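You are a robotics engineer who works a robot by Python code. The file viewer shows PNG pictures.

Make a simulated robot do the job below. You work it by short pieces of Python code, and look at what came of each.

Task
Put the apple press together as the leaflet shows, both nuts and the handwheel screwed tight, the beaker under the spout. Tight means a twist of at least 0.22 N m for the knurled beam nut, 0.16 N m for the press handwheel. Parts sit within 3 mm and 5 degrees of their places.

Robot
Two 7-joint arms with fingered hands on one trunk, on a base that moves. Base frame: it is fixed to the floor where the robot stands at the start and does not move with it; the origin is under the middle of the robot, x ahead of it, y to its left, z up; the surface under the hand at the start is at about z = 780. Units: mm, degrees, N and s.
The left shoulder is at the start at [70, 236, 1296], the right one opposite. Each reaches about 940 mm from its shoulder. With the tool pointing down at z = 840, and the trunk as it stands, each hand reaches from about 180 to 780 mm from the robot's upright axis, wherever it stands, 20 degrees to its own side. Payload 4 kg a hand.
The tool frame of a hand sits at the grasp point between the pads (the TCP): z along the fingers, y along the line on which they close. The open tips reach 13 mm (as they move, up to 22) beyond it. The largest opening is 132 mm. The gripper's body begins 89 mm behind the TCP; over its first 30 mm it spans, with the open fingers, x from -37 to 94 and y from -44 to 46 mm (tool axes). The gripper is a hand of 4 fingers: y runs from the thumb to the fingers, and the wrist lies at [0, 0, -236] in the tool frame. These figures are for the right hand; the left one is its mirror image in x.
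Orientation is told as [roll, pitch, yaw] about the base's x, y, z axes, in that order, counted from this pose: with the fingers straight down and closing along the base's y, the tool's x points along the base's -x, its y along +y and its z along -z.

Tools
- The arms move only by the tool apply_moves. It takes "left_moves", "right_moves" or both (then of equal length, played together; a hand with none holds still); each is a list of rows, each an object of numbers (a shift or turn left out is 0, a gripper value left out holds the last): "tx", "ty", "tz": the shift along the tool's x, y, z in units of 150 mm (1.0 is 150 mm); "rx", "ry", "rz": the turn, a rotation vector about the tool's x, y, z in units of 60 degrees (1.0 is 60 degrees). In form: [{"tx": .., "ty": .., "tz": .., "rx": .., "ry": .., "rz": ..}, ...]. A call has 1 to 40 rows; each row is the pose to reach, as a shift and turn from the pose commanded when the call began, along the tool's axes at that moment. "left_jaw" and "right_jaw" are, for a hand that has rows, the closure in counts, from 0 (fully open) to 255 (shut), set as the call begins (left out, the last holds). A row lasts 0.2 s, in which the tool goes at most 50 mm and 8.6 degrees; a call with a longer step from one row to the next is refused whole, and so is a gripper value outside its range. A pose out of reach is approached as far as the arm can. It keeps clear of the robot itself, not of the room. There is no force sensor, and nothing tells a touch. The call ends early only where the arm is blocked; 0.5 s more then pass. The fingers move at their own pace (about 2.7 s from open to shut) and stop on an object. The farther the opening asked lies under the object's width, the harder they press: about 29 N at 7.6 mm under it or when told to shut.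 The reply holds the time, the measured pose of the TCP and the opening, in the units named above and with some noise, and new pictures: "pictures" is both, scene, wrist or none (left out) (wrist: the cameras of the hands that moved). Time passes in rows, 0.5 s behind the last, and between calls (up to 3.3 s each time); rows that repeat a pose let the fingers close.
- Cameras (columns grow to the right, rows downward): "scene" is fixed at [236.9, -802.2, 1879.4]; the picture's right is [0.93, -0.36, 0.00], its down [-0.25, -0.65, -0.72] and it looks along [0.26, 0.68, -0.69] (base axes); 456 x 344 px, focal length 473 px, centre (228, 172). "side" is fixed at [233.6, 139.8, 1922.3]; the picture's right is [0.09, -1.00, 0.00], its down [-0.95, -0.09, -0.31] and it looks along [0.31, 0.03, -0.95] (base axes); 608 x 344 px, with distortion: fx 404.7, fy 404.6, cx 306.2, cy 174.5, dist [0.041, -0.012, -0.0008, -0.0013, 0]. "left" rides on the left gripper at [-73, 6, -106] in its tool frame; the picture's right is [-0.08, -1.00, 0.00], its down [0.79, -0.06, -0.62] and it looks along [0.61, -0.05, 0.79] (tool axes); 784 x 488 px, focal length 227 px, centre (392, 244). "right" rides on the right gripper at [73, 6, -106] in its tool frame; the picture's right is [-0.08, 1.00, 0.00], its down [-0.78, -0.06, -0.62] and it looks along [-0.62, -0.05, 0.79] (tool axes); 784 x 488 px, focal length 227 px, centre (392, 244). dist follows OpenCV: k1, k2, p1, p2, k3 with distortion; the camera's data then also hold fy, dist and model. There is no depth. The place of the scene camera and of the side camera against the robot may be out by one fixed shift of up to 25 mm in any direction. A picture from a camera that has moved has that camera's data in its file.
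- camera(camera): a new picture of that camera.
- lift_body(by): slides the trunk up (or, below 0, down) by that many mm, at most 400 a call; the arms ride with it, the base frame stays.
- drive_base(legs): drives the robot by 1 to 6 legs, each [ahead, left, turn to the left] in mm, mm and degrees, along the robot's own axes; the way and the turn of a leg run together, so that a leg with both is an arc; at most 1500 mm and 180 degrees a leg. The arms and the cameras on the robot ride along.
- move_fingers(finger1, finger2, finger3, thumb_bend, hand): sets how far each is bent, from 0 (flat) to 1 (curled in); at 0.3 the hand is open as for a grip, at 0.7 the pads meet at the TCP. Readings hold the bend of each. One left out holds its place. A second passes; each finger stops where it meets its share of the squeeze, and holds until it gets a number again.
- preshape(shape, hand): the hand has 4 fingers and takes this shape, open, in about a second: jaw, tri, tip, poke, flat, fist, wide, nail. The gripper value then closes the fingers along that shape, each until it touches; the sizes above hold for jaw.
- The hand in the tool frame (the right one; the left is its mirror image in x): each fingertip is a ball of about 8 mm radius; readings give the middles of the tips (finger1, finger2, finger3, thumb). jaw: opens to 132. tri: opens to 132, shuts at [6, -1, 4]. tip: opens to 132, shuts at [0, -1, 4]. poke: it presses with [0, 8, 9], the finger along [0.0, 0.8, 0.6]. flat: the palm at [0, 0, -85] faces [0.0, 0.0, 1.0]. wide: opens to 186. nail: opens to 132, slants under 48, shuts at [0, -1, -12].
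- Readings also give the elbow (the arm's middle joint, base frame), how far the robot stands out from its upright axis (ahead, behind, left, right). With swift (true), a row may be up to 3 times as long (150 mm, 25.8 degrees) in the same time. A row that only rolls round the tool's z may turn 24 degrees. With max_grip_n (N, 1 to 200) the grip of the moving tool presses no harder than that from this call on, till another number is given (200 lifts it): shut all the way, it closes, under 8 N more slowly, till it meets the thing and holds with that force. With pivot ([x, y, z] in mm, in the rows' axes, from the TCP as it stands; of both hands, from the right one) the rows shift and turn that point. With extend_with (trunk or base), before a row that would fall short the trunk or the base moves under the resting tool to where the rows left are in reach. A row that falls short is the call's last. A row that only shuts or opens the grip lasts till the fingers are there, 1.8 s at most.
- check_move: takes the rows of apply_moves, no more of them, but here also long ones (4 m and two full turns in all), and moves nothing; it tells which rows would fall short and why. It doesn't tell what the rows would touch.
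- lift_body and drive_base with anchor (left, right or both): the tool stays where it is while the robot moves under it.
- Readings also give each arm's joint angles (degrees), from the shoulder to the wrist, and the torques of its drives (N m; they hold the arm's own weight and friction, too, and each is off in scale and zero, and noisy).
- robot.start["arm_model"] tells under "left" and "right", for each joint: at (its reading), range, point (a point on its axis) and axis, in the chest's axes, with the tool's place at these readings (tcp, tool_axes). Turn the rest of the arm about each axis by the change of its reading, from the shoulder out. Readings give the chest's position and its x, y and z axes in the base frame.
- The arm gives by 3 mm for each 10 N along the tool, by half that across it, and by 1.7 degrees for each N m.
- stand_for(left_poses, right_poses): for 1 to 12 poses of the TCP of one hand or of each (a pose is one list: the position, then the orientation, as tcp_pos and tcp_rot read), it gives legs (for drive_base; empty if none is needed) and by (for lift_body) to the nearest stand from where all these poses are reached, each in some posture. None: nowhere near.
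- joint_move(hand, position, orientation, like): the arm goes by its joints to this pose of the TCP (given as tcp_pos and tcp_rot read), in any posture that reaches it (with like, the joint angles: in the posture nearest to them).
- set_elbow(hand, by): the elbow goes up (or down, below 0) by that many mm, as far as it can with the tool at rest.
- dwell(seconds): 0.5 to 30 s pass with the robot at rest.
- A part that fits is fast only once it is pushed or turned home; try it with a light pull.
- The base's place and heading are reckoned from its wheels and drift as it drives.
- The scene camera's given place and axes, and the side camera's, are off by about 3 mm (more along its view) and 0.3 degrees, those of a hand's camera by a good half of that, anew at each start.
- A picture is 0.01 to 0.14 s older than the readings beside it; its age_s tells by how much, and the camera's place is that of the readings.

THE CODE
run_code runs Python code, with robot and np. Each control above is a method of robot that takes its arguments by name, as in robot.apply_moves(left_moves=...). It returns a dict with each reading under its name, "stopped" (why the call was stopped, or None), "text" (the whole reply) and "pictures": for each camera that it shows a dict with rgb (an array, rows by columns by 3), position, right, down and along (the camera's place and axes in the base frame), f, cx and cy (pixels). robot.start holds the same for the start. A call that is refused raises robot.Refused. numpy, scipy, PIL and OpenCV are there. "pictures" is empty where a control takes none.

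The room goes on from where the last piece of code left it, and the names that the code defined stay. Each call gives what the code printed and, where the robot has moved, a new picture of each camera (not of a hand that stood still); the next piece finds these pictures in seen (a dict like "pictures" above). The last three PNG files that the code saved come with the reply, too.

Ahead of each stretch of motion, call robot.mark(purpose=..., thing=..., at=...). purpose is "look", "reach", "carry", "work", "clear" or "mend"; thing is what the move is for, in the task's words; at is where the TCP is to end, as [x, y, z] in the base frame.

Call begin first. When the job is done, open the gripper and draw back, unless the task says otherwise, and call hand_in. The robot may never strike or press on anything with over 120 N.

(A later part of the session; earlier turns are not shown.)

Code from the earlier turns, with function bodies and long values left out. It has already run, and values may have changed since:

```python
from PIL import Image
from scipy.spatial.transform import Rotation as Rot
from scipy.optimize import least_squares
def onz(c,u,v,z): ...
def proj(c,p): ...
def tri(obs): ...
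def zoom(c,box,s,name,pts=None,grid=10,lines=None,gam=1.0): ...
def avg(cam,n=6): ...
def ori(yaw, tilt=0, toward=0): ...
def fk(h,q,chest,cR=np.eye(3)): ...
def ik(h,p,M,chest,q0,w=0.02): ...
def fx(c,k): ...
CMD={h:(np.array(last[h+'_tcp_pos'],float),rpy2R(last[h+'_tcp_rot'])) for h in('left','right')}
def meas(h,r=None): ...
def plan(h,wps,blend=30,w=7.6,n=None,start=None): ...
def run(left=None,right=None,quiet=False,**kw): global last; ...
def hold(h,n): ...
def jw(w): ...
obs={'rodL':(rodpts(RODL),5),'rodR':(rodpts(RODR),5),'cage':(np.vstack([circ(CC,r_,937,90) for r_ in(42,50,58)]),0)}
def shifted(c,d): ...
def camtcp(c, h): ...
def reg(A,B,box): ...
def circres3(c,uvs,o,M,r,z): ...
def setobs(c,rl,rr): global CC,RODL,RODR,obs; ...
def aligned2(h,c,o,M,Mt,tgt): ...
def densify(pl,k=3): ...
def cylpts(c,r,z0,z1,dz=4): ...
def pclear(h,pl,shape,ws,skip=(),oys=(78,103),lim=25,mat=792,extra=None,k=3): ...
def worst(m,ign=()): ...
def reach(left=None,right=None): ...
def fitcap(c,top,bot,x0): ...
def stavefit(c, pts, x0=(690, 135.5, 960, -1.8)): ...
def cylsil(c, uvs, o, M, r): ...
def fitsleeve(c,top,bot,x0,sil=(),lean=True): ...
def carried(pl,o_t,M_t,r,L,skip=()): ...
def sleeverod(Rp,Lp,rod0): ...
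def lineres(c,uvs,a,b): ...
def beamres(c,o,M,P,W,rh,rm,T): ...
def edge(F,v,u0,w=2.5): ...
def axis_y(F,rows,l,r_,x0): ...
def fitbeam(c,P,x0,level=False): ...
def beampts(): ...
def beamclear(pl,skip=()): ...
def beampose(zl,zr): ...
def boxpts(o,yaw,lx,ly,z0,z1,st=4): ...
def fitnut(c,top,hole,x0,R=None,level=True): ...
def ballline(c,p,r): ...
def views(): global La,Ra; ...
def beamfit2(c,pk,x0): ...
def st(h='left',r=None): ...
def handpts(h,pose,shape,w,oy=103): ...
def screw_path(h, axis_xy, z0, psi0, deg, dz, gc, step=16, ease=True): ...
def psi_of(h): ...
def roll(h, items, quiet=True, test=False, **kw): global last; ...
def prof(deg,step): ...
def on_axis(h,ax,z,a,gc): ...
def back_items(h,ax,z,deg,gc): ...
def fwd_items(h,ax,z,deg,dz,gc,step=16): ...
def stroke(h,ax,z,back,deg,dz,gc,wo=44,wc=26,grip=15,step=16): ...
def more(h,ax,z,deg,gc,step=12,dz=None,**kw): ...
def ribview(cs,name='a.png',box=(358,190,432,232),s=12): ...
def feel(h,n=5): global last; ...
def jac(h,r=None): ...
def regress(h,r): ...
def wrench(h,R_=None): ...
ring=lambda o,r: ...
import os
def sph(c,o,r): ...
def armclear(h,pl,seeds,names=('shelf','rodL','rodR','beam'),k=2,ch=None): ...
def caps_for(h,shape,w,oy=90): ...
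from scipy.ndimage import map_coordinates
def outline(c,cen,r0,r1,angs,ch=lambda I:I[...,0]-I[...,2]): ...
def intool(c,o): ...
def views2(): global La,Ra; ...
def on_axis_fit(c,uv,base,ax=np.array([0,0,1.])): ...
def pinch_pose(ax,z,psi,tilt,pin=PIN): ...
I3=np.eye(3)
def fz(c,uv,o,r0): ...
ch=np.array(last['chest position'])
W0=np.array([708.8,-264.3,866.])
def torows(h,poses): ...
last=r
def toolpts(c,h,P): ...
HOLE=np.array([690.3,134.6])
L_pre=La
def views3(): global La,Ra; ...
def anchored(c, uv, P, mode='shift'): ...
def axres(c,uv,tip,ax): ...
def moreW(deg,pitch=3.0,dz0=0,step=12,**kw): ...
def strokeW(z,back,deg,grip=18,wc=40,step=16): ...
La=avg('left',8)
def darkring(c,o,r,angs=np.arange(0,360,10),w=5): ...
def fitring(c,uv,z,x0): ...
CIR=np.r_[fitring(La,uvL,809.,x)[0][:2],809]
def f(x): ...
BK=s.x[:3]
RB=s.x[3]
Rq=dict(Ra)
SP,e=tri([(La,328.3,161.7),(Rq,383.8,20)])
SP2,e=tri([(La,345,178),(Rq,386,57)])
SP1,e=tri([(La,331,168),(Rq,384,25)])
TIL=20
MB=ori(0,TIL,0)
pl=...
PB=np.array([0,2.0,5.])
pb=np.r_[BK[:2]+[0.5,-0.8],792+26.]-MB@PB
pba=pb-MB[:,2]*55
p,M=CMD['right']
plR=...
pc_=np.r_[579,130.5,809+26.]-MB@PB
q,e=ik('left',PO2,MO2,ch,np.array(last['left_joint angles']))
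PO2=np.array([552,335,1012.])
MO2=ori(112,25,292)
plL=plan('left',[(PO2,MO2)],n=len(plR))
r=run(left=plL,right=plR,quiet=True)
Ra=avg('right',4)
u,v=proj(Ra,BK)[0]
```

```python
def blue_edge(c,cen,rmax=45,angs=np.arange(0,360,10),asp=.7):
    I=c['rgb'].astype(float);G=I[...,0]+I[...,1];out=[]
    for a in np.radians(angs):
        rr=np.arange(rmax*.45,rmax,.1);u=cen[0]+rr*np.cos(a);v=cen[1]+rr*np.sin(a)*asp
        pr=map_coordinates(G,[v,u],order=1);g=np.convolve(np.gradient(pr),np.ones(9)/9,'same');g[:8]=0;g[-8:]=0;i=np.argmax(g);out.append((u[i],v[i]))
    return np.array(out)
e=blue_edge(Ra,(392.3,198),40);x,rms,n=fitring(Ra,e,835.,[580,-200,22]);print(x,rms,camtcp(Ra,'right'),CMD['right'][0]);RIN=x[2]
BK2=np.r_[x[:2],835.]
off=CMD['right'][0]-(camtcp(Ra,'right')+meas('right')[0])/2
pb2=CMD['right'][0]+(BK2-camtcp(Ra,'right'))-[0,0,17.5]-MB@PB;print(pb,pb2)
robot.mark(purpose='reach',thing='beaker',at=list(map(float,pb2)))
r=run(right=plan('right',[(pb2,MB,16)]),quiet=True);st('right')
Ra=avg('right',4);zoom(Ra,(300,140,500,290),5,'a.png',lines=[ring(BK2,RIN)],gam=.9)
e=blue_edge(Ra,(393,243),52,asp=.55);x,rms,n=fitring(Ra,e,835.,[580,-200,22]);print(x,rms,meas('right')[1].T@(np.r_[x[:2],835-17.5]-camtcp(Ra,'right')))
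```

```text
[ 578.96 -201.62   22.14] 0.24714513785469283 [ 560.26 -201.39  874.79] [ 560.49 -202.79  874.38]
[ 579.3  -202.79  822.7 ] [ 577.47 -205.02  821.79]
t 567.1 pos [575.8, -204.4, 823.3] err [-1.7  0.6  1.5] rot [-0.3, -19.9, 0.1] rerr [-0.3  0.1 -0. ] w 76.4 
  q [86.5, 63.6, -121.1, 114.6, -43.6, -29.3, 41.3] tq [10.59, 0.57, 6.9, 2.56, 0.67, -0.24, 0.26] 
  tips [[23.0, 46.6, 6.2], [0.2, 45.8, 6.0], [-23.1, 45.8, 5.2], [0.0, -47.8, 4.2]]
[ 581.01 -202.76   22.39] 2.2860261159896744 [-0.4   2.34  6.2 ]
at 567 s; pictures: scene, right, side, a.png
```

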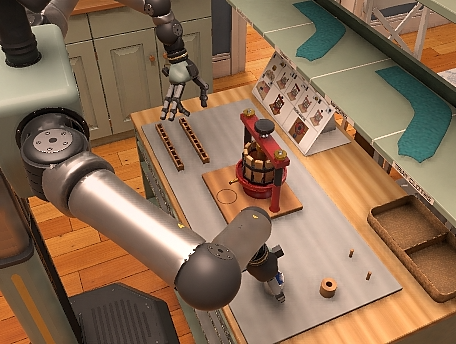

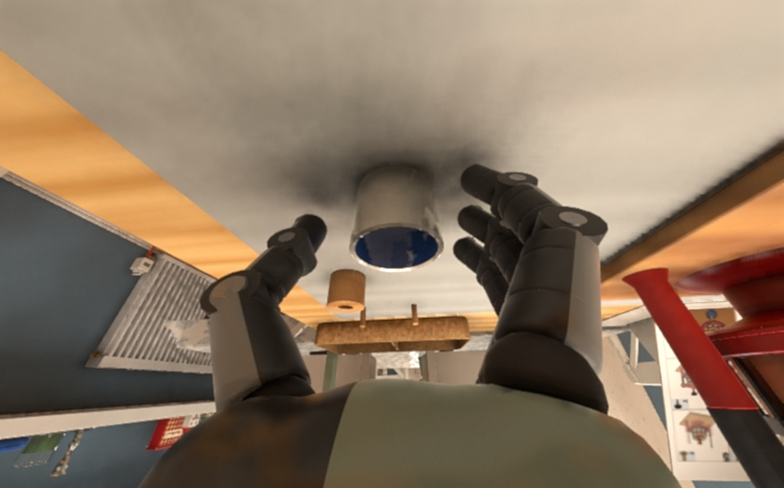

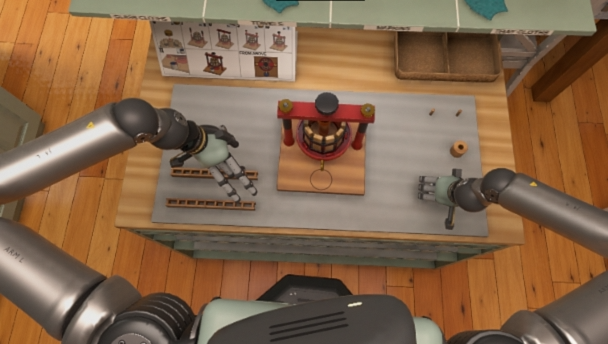

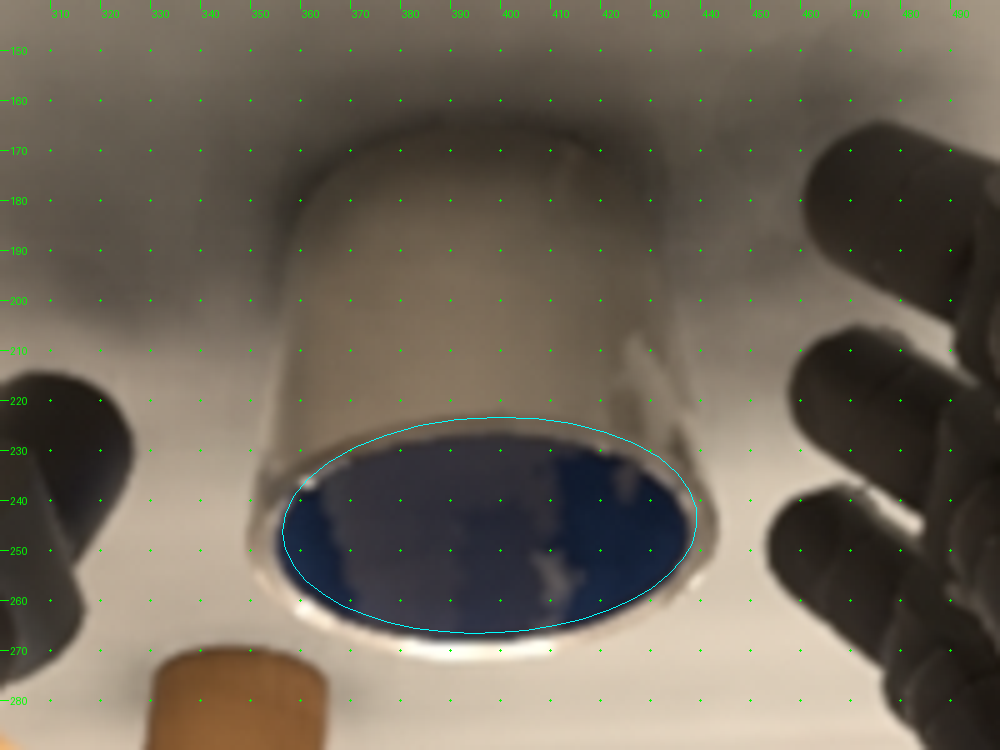

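```python
r=run(right=hold('right',1),right_jaw=jw(34),max_grip_n=12,quiet=True);st('right')
Rg=avg('right',4);zoom(Rg,(300,140,500,290),5,'a.png',gam=.9)
pg=CMD['right'][0].copy()
dzb=16.8   # board over mat
tgt=np.r_[579.,130.5]-(MB@PB)[:2]
pf=np.r_[tgt[0]-34,tgt[1],pg[2]+dzb+4.0]
pl=plan('right',[(pg+[-3,3,34],MB,18),(np.array([528,20,pg[2]+40]),MB),(np.array([530,tgt[1]-6,pg[2]+dzb+10]),MB),(pf,MB,14)],blend=30)
print(len(pl),pf,reach(right=pl))
print(pclear('right',pl,'jaw',[50],lim=40,skip=('beaker',),extra=handpts('left',CMD['left'],'tip',48)))
print(carried(pl,PB+MB.T@[0,0,18.5],MB.T@np.diag([1,-1,-1.]),26,44,skip=('beaker',)))
```

```text
t 568.7 pos [575.6, -204.7, 823.4] err [-1.9  0.3  1.6] rot [-0.3, -20.0, 0.1] rerr [-0.3 -0.  -0. ] w 39.8 
  q [86.6, 63.7, -121.1, 114.6, -43.5, -29.3, 41.3] tq [10.83, -0.41, 6.95, 2.16, 0.75, -0.21, 0.28] 
  tips [[22.8, 21.4, 4.0], [-0.3, 32.1, 5.7], [-22.8, 26.4, 5.3], [-0.4, -31.1, 3.1]]
13 [543.29 128.5  842.59] True
{'mat': (21.2, 'f23_0', 0.0), 'board': (18.8, 'f23_0', 12.0), 'spout': (21.7, 'f-23_0', 9.3)}
{'board': 3.4, 'spout': 12.7}
at 569 s; pictures: scene, right, side, a.png
```

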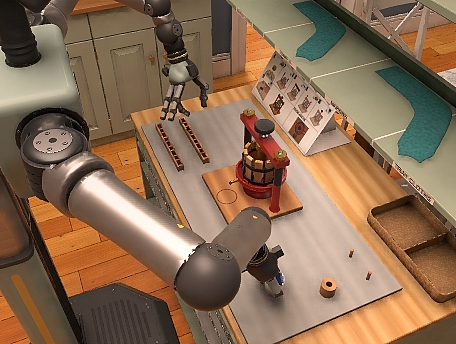

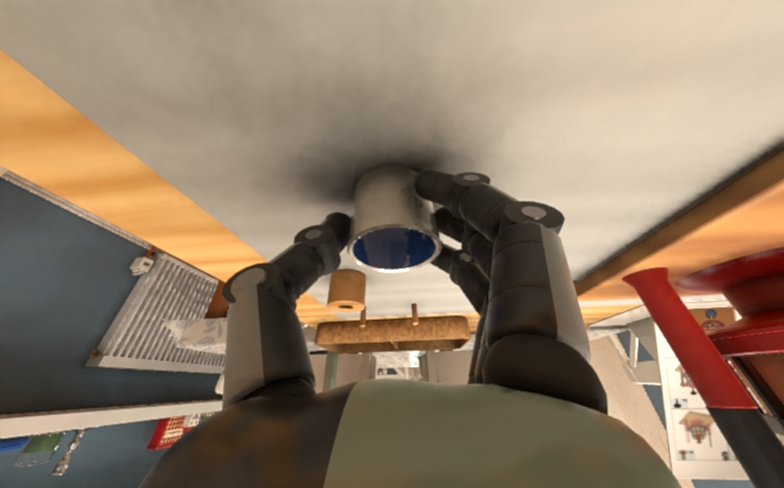

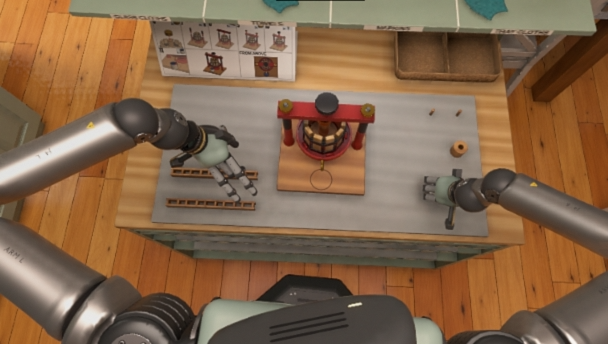

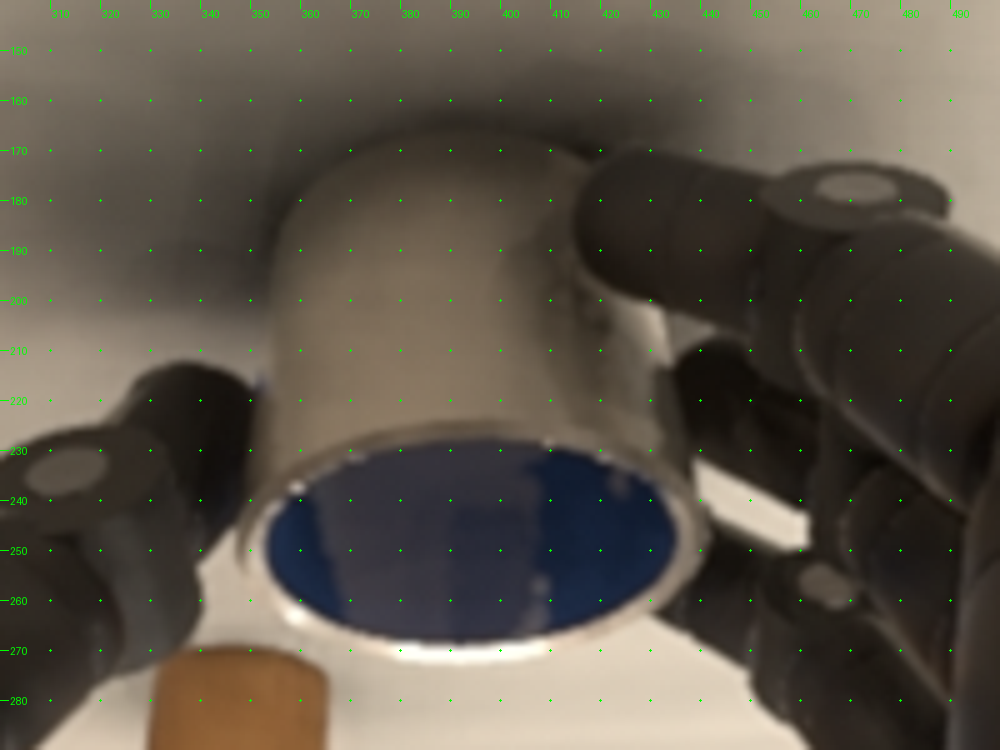

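```python
robot.mark(purpose='carry',thing='beaker',at=list(map(float,pf)))
r=run(right=pl,quiet=True);st('right');wrench('right')
Ra=avg('right',6);La=avg('left',8)
zoom(Ra,(320,130,480,310),5.5,'a.png',gam=.9);zoom(La,(305,155,395,245),10,'b.png',grid=5,gam=.9)
```

```text
t 571.7 pos [540.8, 130.6, 844.0] err [-2.5  2.1  1.4] rot [0.1, -20.0, -0.1] rerr [ 0.1 -0.  -0.1] w 39.5 
  q [85.1, 5.8, -113.9, 106.3, -71.5, -31.2, 100.8] tq [13.98, -0.38, 6.82, 1.51, 0.19, -0.46, 0.2] 
  tips [[22.8, 21.4, 4.0], [0.8, 30.8, 6.1], [-22.8, 26.4, 5.3], [-0.4, -31.1, 3.1]]
hand on thing: F [ 3.24  0.6  -8.61] Mz 0.068 res [-3.92  0.74 -1.72 -0.92  0.11 -0.14 -0.06]
at 572 s; pictures: scene, right, side, a.png, b.png
```

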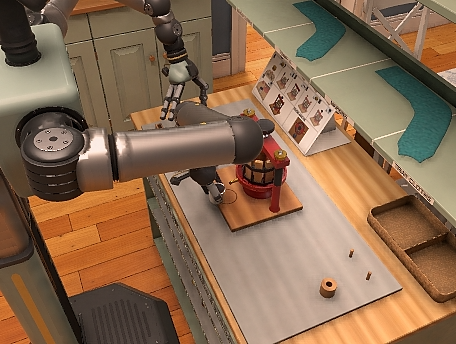

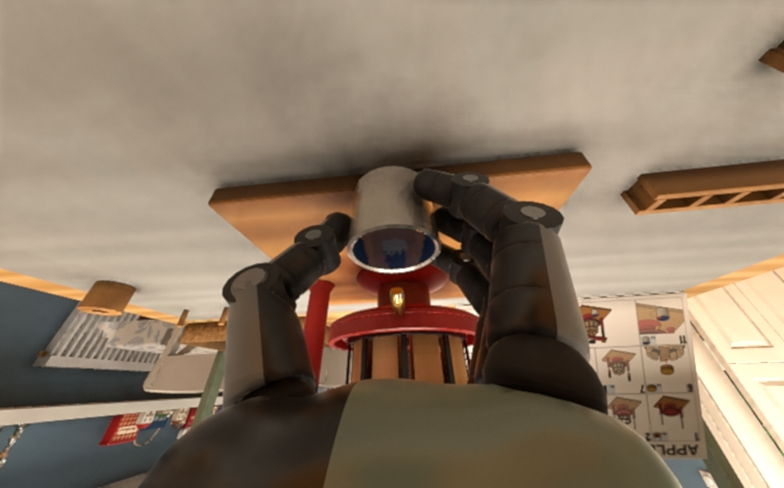

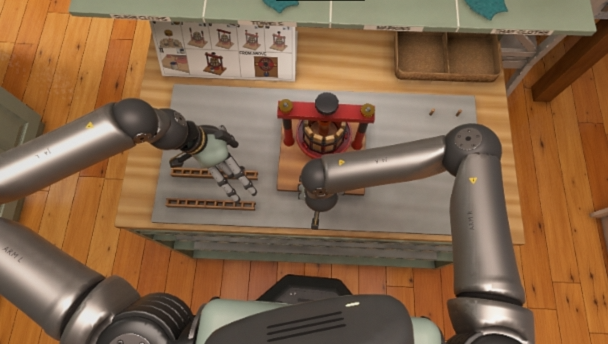

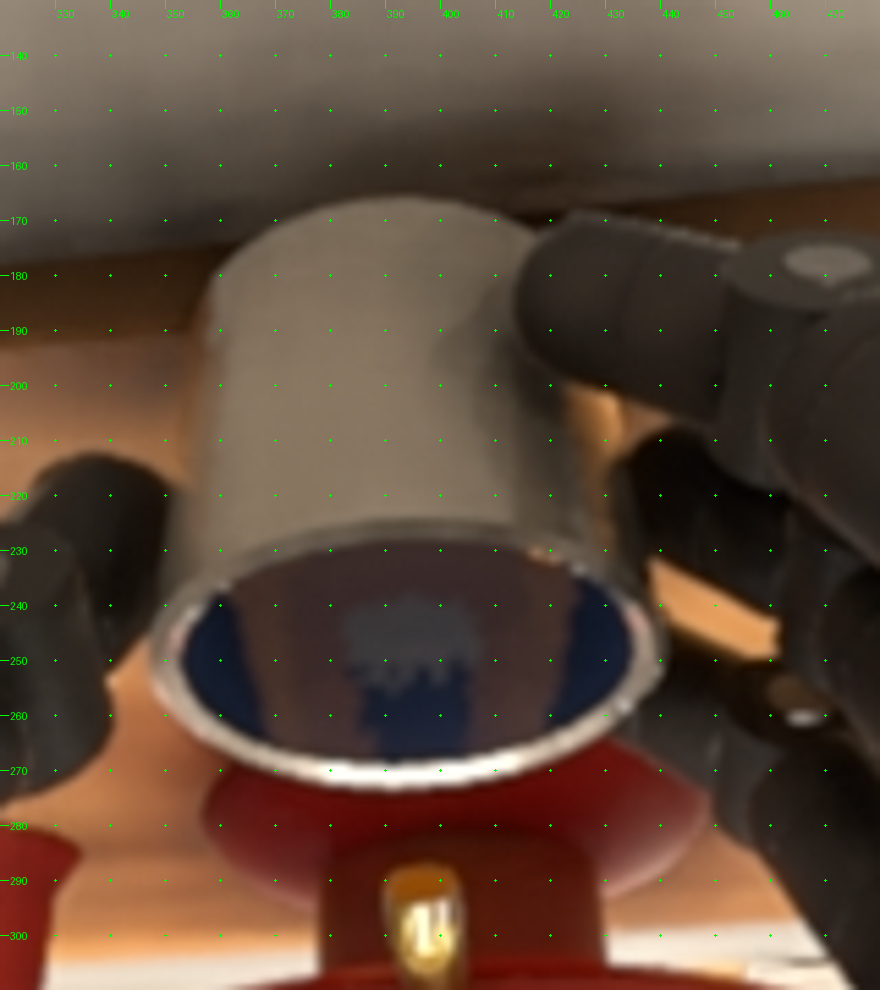

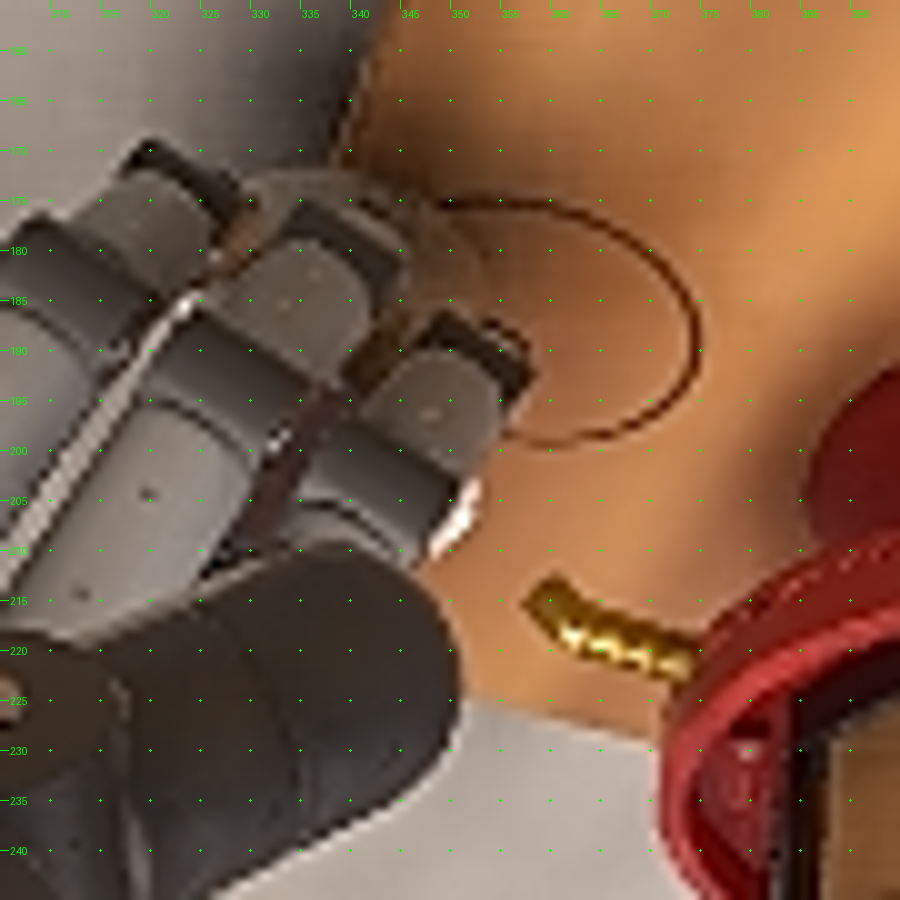

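```python
ims=[]
for c,(u,v) in((L_pre,(374,18)),(L_pre,(268,164)),(Ra,(588,163)),(Ra,(213,198))):
    zoom(c,(u-16,v-16,u+16,v+16),14,'tmp.png',grid=2,gam=.8);ims.append(np.array(Image.open('tmp.png')))
os.remove('tmp.png');Image.fromarray(np.vstack([np.hstack(ims[:2]),np.hstack(ims[2:])])).save('a.png')
zoom(Ra,(380,278,415,315),16,'b.png',grid=2,gam=.8)
uv=darkring(L_pre,CIR,31);print(fitring(L_pre,uv,809.,[577,128,31]))
```

```text
(array([578.93, 128.55,  31.09]), np.float64(0.06131624342911107), 36)
at 572 s; pictures: a.png, b.png
```

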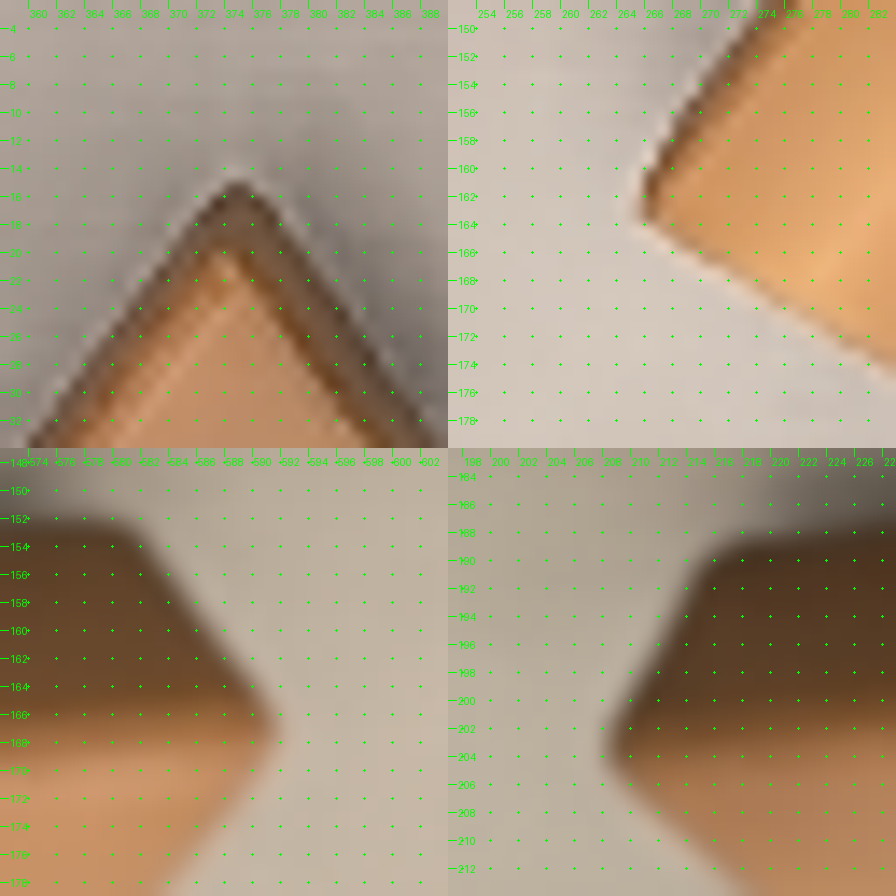

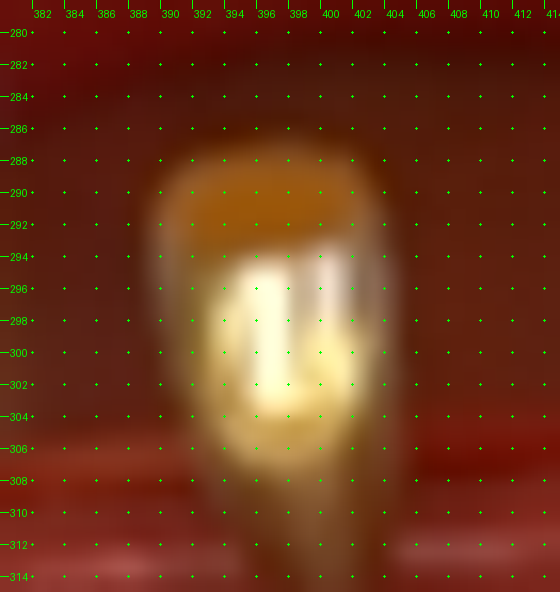

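```python
CI=np.array([578.93,128.55,809.])
A_=onz(L_pre,374.2,18.8,807.5);B_=onz(L_pre,265.5,163.3,807.5);print(A_,B_,np.linalg.norm(A_-B_),(A_+B_)/2-CI)
SPm=CI+[9.3,0.6,52.6]
def camw(c,x):
    c=dict(c);Q=Rot.from_rotvec(np.radians(x[3:6])).as_matrix();c['position']=c['position']+x[:3]
    for k in('right','down','along'): c[k]=Q@np.array(c[k])
    return c
def f(x):
    c=camw(Ra,x);return np.r_[proj(c,A_)[0]-[592.3,166.5],proj(c,B_)[0]-[207.7,203],(proj(c,SPm)[0][0]-396.5)*.7,x[3:6]/.3]
s=least_squares(f,np.zeros(6));print(s.x,np.round(s.fun,1));Rc=camw(Ra,s.x)
print('bottom corners',on_axis_fit(Rc,np.array([581.5,152.2]),A_)[0],on_axis_fit(Rc,np.array([215.3,188.5]),B_)[0],'spout px',proj(Rc,SPm))
inner=[(353.2,250),(356,241.5),(365,234),(380,229.3),(396,227.8),(412,229),(426,235),(433,242),(435,249),(432,256.5),(422,263),(408,267.5),(392,269),(377,267.3),(364,262.5),(356,256.5)]
s2=least_squares(lambda x:circres3(Rc,inner,x,I3,RIN,0),[545,130,856]);print('rim',s2.x,s2.x-CI,np.sqrt(np.mean(s2.fun**2)))
base=[(359,181),(366,173.5),(378,167.7),(392,165.7),(406,167.5),(416,172)]
print('base',fz(Rc,base,s2.x-[0,0,42],23))
for z in (836,835,834):
    e=[(361.8,198),(392,177.3),(423,197),(391,219)]
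print('outer rim',fz(Rc,[(347.3,250),(360,265),(378,271.7),(392,273.2),(410,271),(430,262),(441,248)],s2.x,26))
print('spout low edge',[onz(Rc,396.5,287.3,z) for z in(858,860,862)])
```

```text
[538.51 254.48 807.5 ] [546.63   1.77 807.5 ] 252.83962683888865 [-36.36  -0.42  -1.5 ]
[-1.18 -1.78  2.06 -0.07 -0.    0.11] [ 0.  -0.2  0.1  0.2 -0.1 -0.2 -0.   0.4]
bottom corners -13.844923899639477 -14.115896973687246 spout px [[396.29 289.42]]
rim [544.21 130.63 856.32] [-34.72   2.08  47.32] 0.3644792489673499
base (array([814.9 ,  23.57]), np.float64(0.2576605759509128))
outer rim (array([857.27,  25.09]), np.float64(0.5637442045868083))
spout low edge [array([593.54, 129.14, 858.  ]), array([588.35, 129.35, 860.  ]), array([583.16, 129.57, 862.  ])]
at 572 s; pictures: none, as the robot has not moved
```

```python
p,M=CMD['right'];t=p+[34.7,-2.1,-2.3]
pl=[(p+[dx,-2.1*min(1,dx/12),-2.3*min(1,dx/7)],M) for dx in(2.5,7,13,19,25,30,33.2,34.7)]
robot.mark(purpose='carry',thing='beaker',at=list(map(float,t)))
r=run(right=pl,quiet=True);st('right');wrench('right')
Ra=avg('right',6);La=avg('left',8)
zoom(Ra,(320,130,480,330),5,'a.png',gam=.9);zoom(La,(315,155,395,235),11,'b.png',grid=5,gam=.9)
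```

```text
t 573.7 pos [577.2, 127.8, 842.3] err [-0.8  1.4  2. ] rot [0.1, -20.0, 0.0] rerr [ 0.1 -0.   0. ] w 39.2 
  q [85.4, 7.5, -113.4, 101.2, -68.3, -29.2, 93.2] tq [14.75, 0.22, 5.31, 0.9, 0.09, -0.22, 0.16] 
  tips [[22.5, 21.1, 5.1], [0.8, 30.8, 6.1], [-23.4, 24.7, 5.8], [-0.4, -31.1, 3.1]]
hand on thing: F [ 3.25 -0.35 -9.84] Mz 0.102 res [-1.82  1.44 -3.   -0.89 -0.05  0.1  -0.1 ]
at 574 s; pictures: scene, right, side, a.png, b.png
```

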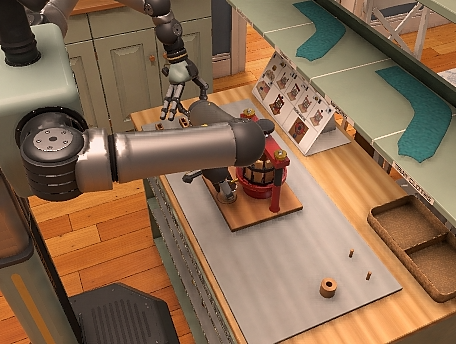

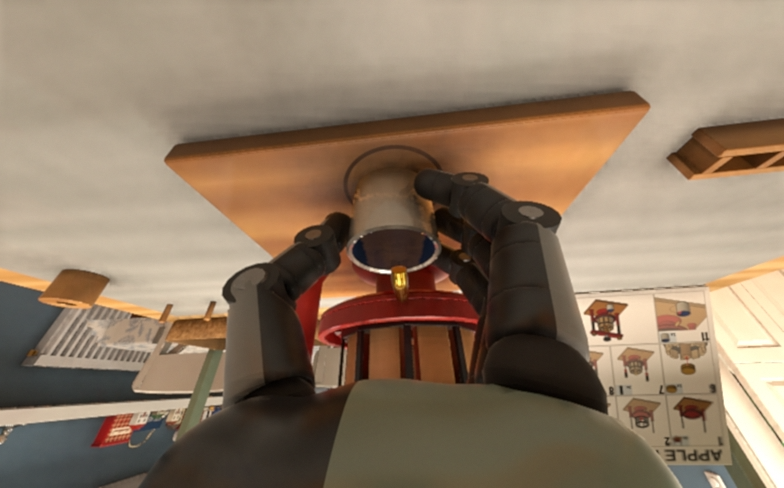

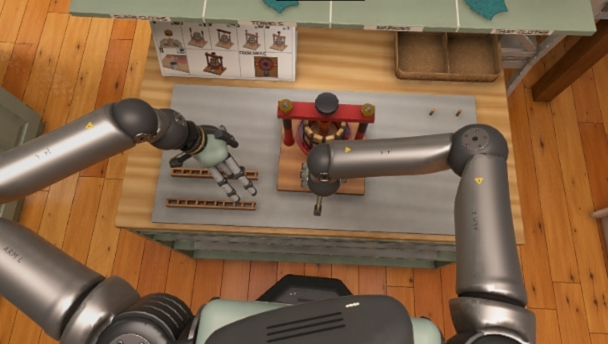

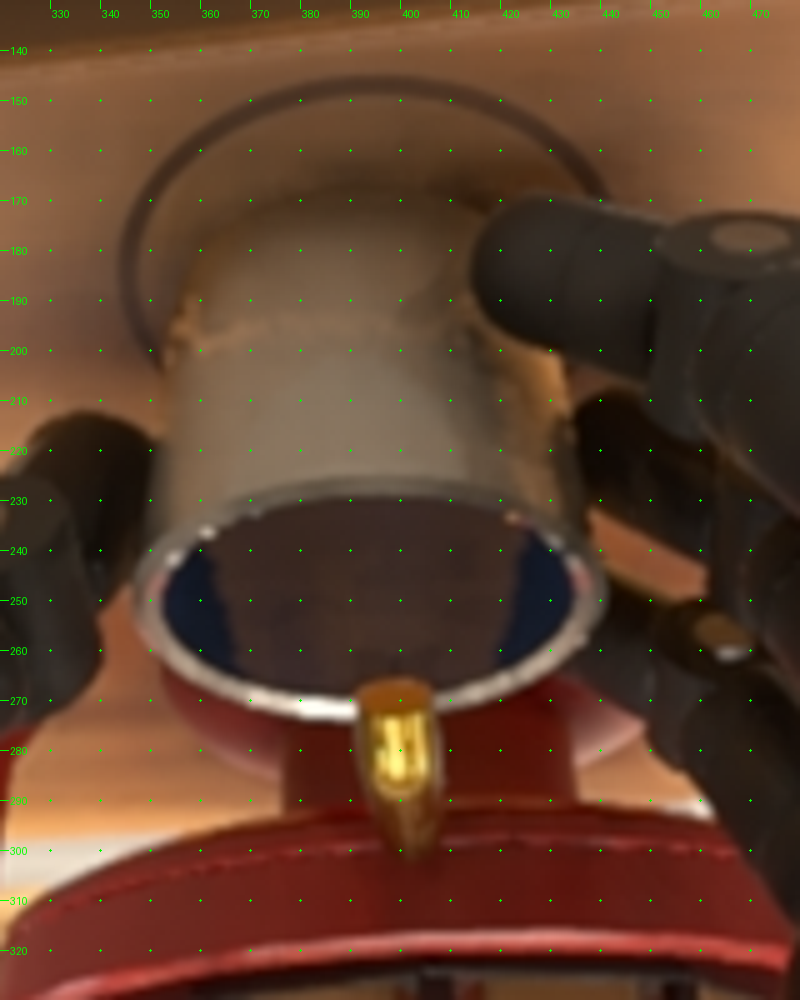

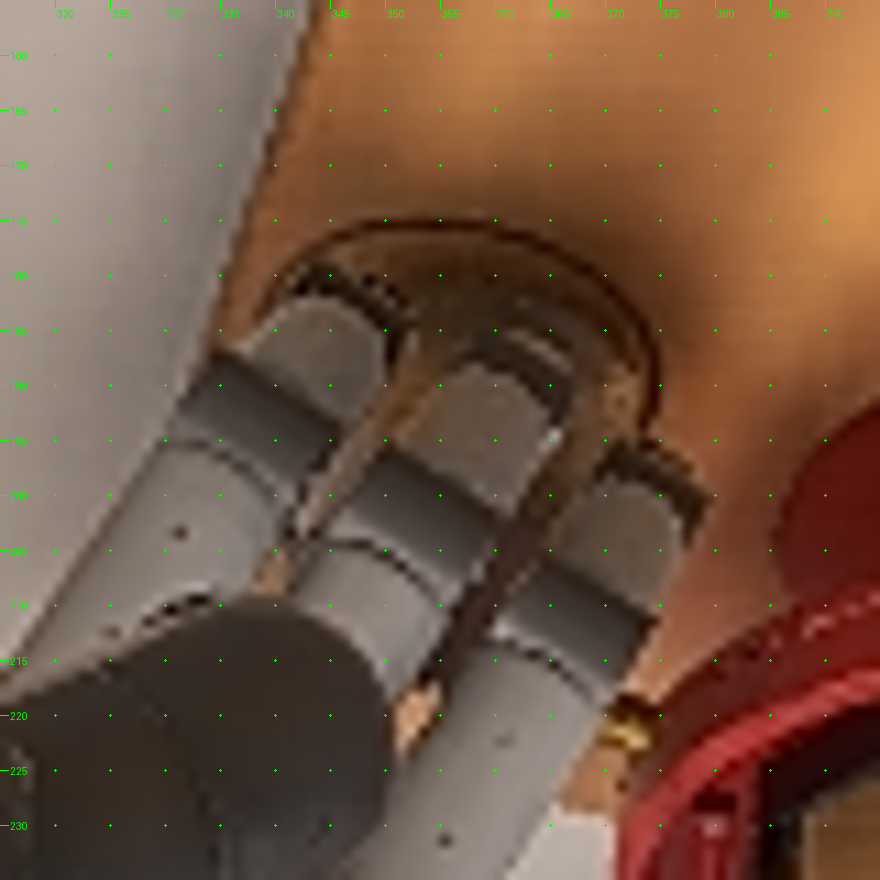

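```python
ims=[]
for c,(u,v) in((Ra,(644,101)),(Ra,(170,155))):
    zoom(c,(u-16,v-16,u+16,v+16),14,'tmp.png',grid=2,gam=.8);ims.append(np.array(Image.open('tmp.png')))
os.remove('tmp.png');Image.fromarray(np.hstack(ims)).save('a.png')
zoom(Ra,(340,215,450,285),9,'b.png',grid=5,gam=.7)
x,_,_=fitring(Ra,[(345.3,185),(348,170),(360,156),(378,148.5),(395,146.8),(415,150),(432,159.5),(440,169),(347.5,197)],807.5,[579,130,31]);print(x)
uvC=darkring(Ra,np.r_[x[:2],807.5],x[2],angs=np.arange(135,290,5),w=3);print(fitring(Ra,uvC,807.5,x))
```

```text
[582.06 130.17  31.96]
(array([581.71, 130.22,  31.6 ]), np.float64(0.23884711953768098), 31)
at 574 s; pictures: a.png, b.png
```

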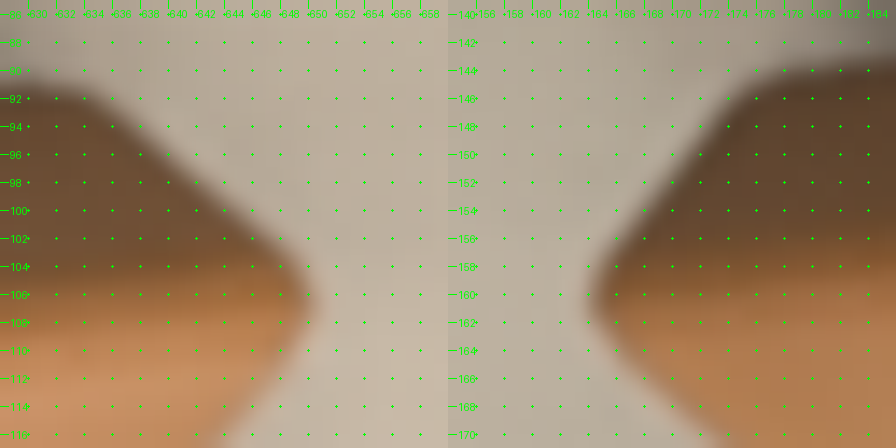

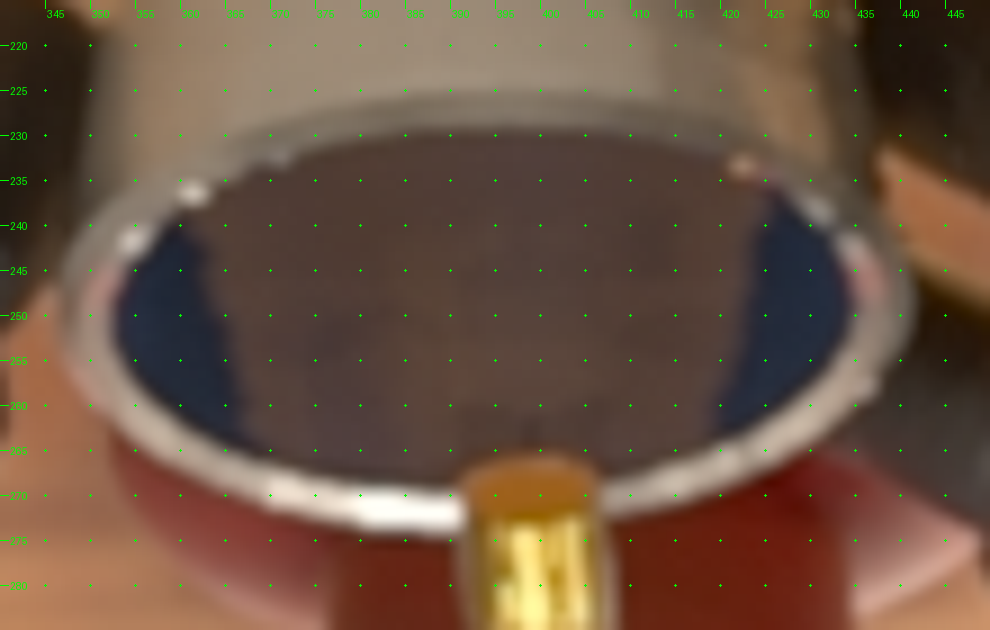

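```python
def f(x):
    c=camw(Ra,x);return np.r_[proj(c,A_)[0]-[651,106.5],proj(c,B_)[0]-[163.6,160.7],circres3(c,uvC,CI,I3,31.07,0)*.7,(proj(c,SPm)[0][0]-398.8)*.7,x[3:6]/.3]
s=least_squares(f,np.zeros(6));print(s.x,np.round(s.fun,1));Rc=camw(Ra,s.x)
inner=[(352.4,251),(355.5,243),(364,235.5),(380,230.3),(396,229),(412,230.3),(425,235.5),(432.5,243),(434.7,250),(431.5,257.5),(420,264),(408,268),(389,269.3),(377,267.8),(364,263),(355.5,257)]
s2=least_squares(lambda x:circres3(Rc,inner,x,I3,RIN,0),[579,130,854]);print('rim',s2.x-CI,np.sqrt(np.mean(s2.fun**2)))
def g(x):
    Q=Rot.from_rotvec(np.radians([x[3],x[4],0])).as_matrix();return circres3(Rc,inner,x[:3],Q,RIN,0)
s3=least_squares(g,np.r_[s2.x,0,0]);print('free tilt',s3.x[:3]-CI,s3.x[3:],np.sqrt(np.mean(s3.fun**2)))
for h in(43,44,45): print(h,fitring(Rc,inner,809+h,[579,129,22]))
zoom(Rc,(320,130,480,300),5.5,'a.png',gam=.8,lines=[ring(CI,31.07),ring(np.r_[s2.x[:2],s2.x[2]-41.4],23.57),ring(s2.x,RIN)])
```

```text
[-1.29 -1.91  0.2   0.02  0.01  0.12] [ 0.1 -0.1  0.   0.2 -0.   0.4 -0.1 -0.3  0.3  0.  -0.1  0.2  0.1  0.1 -0.  -0.2  0.   0.  -0.2  0.2 -0.  -0.5 -0.1 -0.  -0.1  0.2  0.2  0.   0.1 -0.  -0.1  0.2  0.2  0.1  0.1 -0.3  0.1  0.   0.4]
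rim [ 1.68 -1.32 46.29] 0.45845127519718315
free tilt [ 1.   -1.32 46.67] [1.  0.6] 0.31020214904398064
43 (array([586.29, 126.92,  23.26]), np.float64(0.466083188931386), 16)
44 (array([584.55, 127.  ,  22.9 ]), np.float64(0.4660831896648134), 16)
45 (array([582.81, 127.08,  22.55]), np.float64(0.4660831890039807), 16)
at 574 s; pictures: a.png
```

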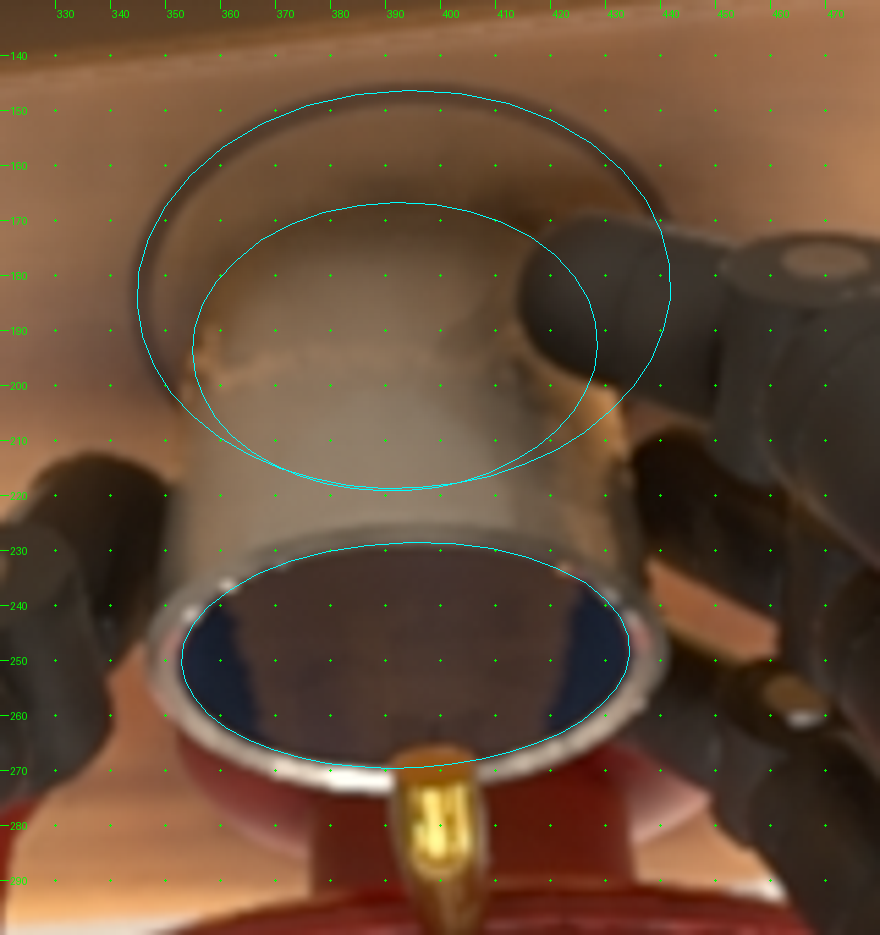

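```python
La=avg('left',20);Sc=fx(avg('scene',20),'scene')
uv=darkring(La,CIR,31,angs=np.r_[np.arange(-10,150,6)],w=4);xl,rm,n=fitring(La,uv,809.,[578,128,31]);print(xl,rm,n)
Lc=dict(La);Lc['position']=La['position']+np.r_[CI[:2]-xl[:2],0]
def bk_lines(dx,dy,h):
    o=CI+[dx,dy,h];return [ring(o+[0,0,1],25.3),ring(o-[0,0,41.4],23.57),ring(o-[0,0,25],24.3)]
zoom(Lc,(335,170,390,225),16,'a.png',grid=5,gam=.6,lines=[ring(CI,31.07)]+bk_lines(1.7,-1.3,46.3))
zoom(Lc,(335,170,390,225),16,'c.png',grid=5,gam=.6)
u,v=proj(Sc,CI)[0];zoom(Sc,(u-18,v-24,u+18,v+12),24,'b.png',gam=.8,grid=0,lines=[ring(CI+[-2.2,5.7,-.5],31.07)])
print(meas('right')[1].T@(s2.x-[0,0,18]-camtcp(Rc,'right')))
```

```text
[577.25 128.29  31.08] 0.20247171645573847 27
[-1.32  0.75  6.18]
at 574 s; pictures: a.png, c.png, b.png
```

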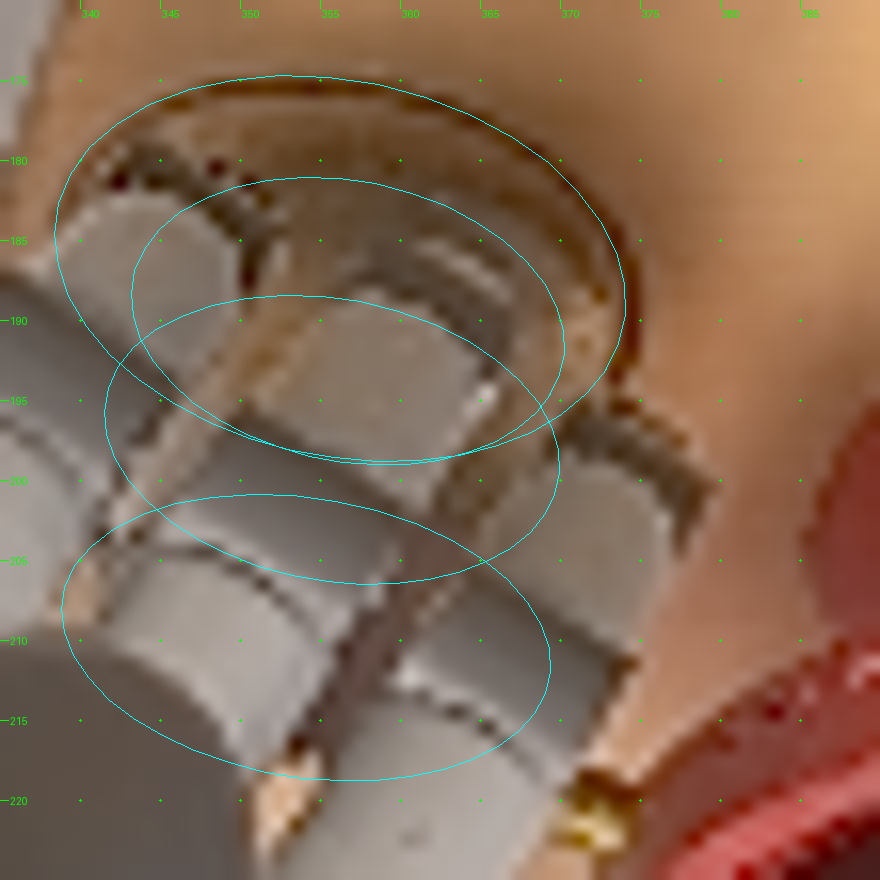

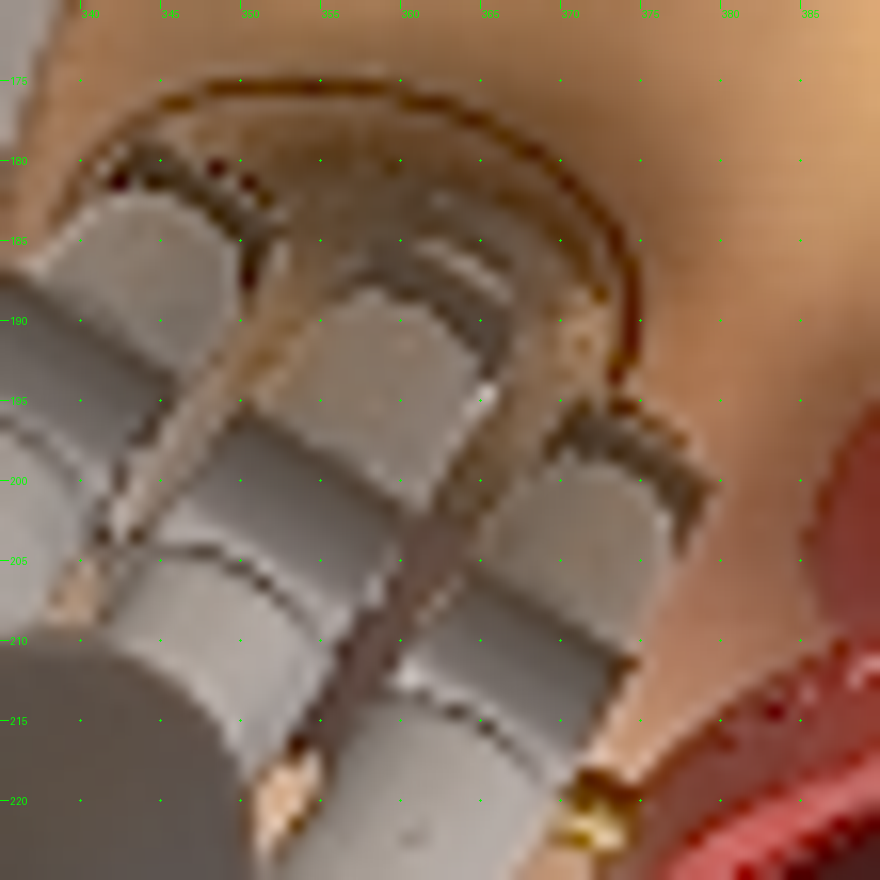

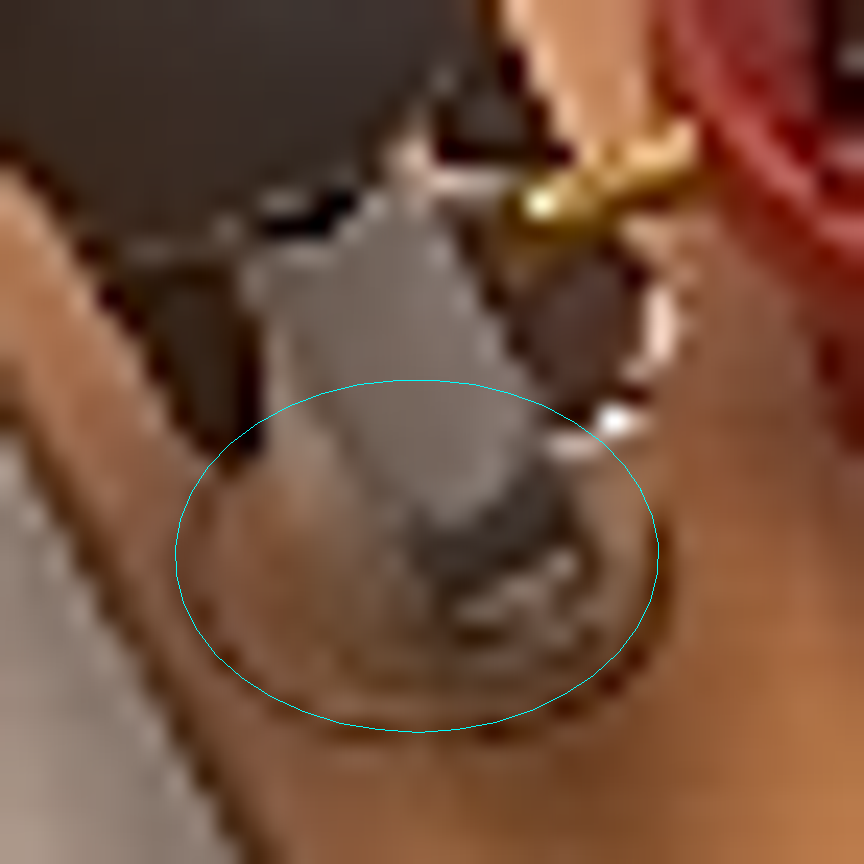

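```python
_dr=darkring
def darkring(c,o,r,angs=np.arange(0,360,10),w=5): return _dr(c,o,r,angs,w)+0.5
xc,_,_=fitring(L_pre,darkring(L_pre,CIR,31),809.,[577,128,31]);CI=np.r_[xc[:2],809.];print(xc,(A_+B_)/2-CI);SPm=CI+[9.3,0.6,52.6]
uvC=uvC+0.5
s=least_squares(f,np.zeros(6));print(s.x,np.round(s.fun,1));Rc=camw(Ra,s.x)
s2=least_squares(lambda x:circres3(Rc,inner,x,I3,RIN,0),[579,130,854]);s3=least_squares(g,np.r_[s2.x,0,0]);print('rim',s2.x-CI,s3.x[:3]-CI,s3.x[3:])
```

```text
[579.81 128.47  31.18] [-37.24  -0.34  -1.5 ]
[-1.13 -2.32  0.54  0.07 -0.    0.19] [ 0.1 -0.8  0.1 -0.6  0.2  0.6  0.1 -0.1  0.5  0.2  0.1  0.4  0.3  0.2  0.1 -0.1  0.1  0.1 -0.1  0.2  0.  -0.4 -0.1 -0.  -0.1  0.2  0.2  0.   0.1 -0.  -0.1  0.2  0.2  0.1  0.1 -0.1  0.2 -0.   0.6]
rim [ 0.97 -1.47 46.66] [ 0.3  -1.47 47.03] [1.05 0.59]
at 574 s; pictures: none, as the robot has not moved
```

```python
p,M=CMD['right'];d=np.array([-1.0,1.4,0]);t=p+d+[0,0,-3.8];T0=np.array(last['right_joint torques'])
robot.mark(purpose='carry',thing='beaker',at=list(map(float,t)))
r=run(right=[(p+d*.8+[0,0,-.6],M),(p+d+[0,0,-2],M),(p+d+[0,0,-3.1],M),(t,M)],quiet=True);st('right');wrench('right')
Rp=Ra;Ra=avg('right',6);zoom(Ra,(320,130,480,300),5.5,'a.png',gam=.8);zoom(Ra,(340,215,450,285),9,'b.png',grid=5,gam=.7)
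ims=[]
for c,(u,v) in((Ra,(650,104)),(Ra,(165,158))):
    zoom(c,(u-16,v-16,u+16,v+16),14,'tmp.png',grid=2,gam=.8);ims.append(np.array(Image.open('tmp.png')))
os.remove('tmp.png');Image.fromarray(np.hstack(ims)).save('c.png')
```

```text
t 574.6 pos [576.3, 128.0, 841.8] err [-0.7  0.2  5.3] rot [0.0, -20.4, -0.1] rerr [-0.  -0.4 -0.1] w 39.7 
  q [85.2, 7.3, -113.4, 101.0, -68.4, -29.6, 93.5] tq [11.14, -2.69, 4.63, 2.88, 0.51, 0.96, 0.25] 
  tips [[23.6, 20.7, 3.8], [-0.6, 30.8, 4.5], [-23.4, 24.7, 5.8], [-0.4, -31.1, 3.1]]
hand on thing: F [ -1.84   1.16 -11.82] Mz 0.024 res [-5.41 -1.44 -3.69  1.07  0.38  1.29 -0.01]
at 575 s; pictures: scene, side, a.png, b.png, c.png
```

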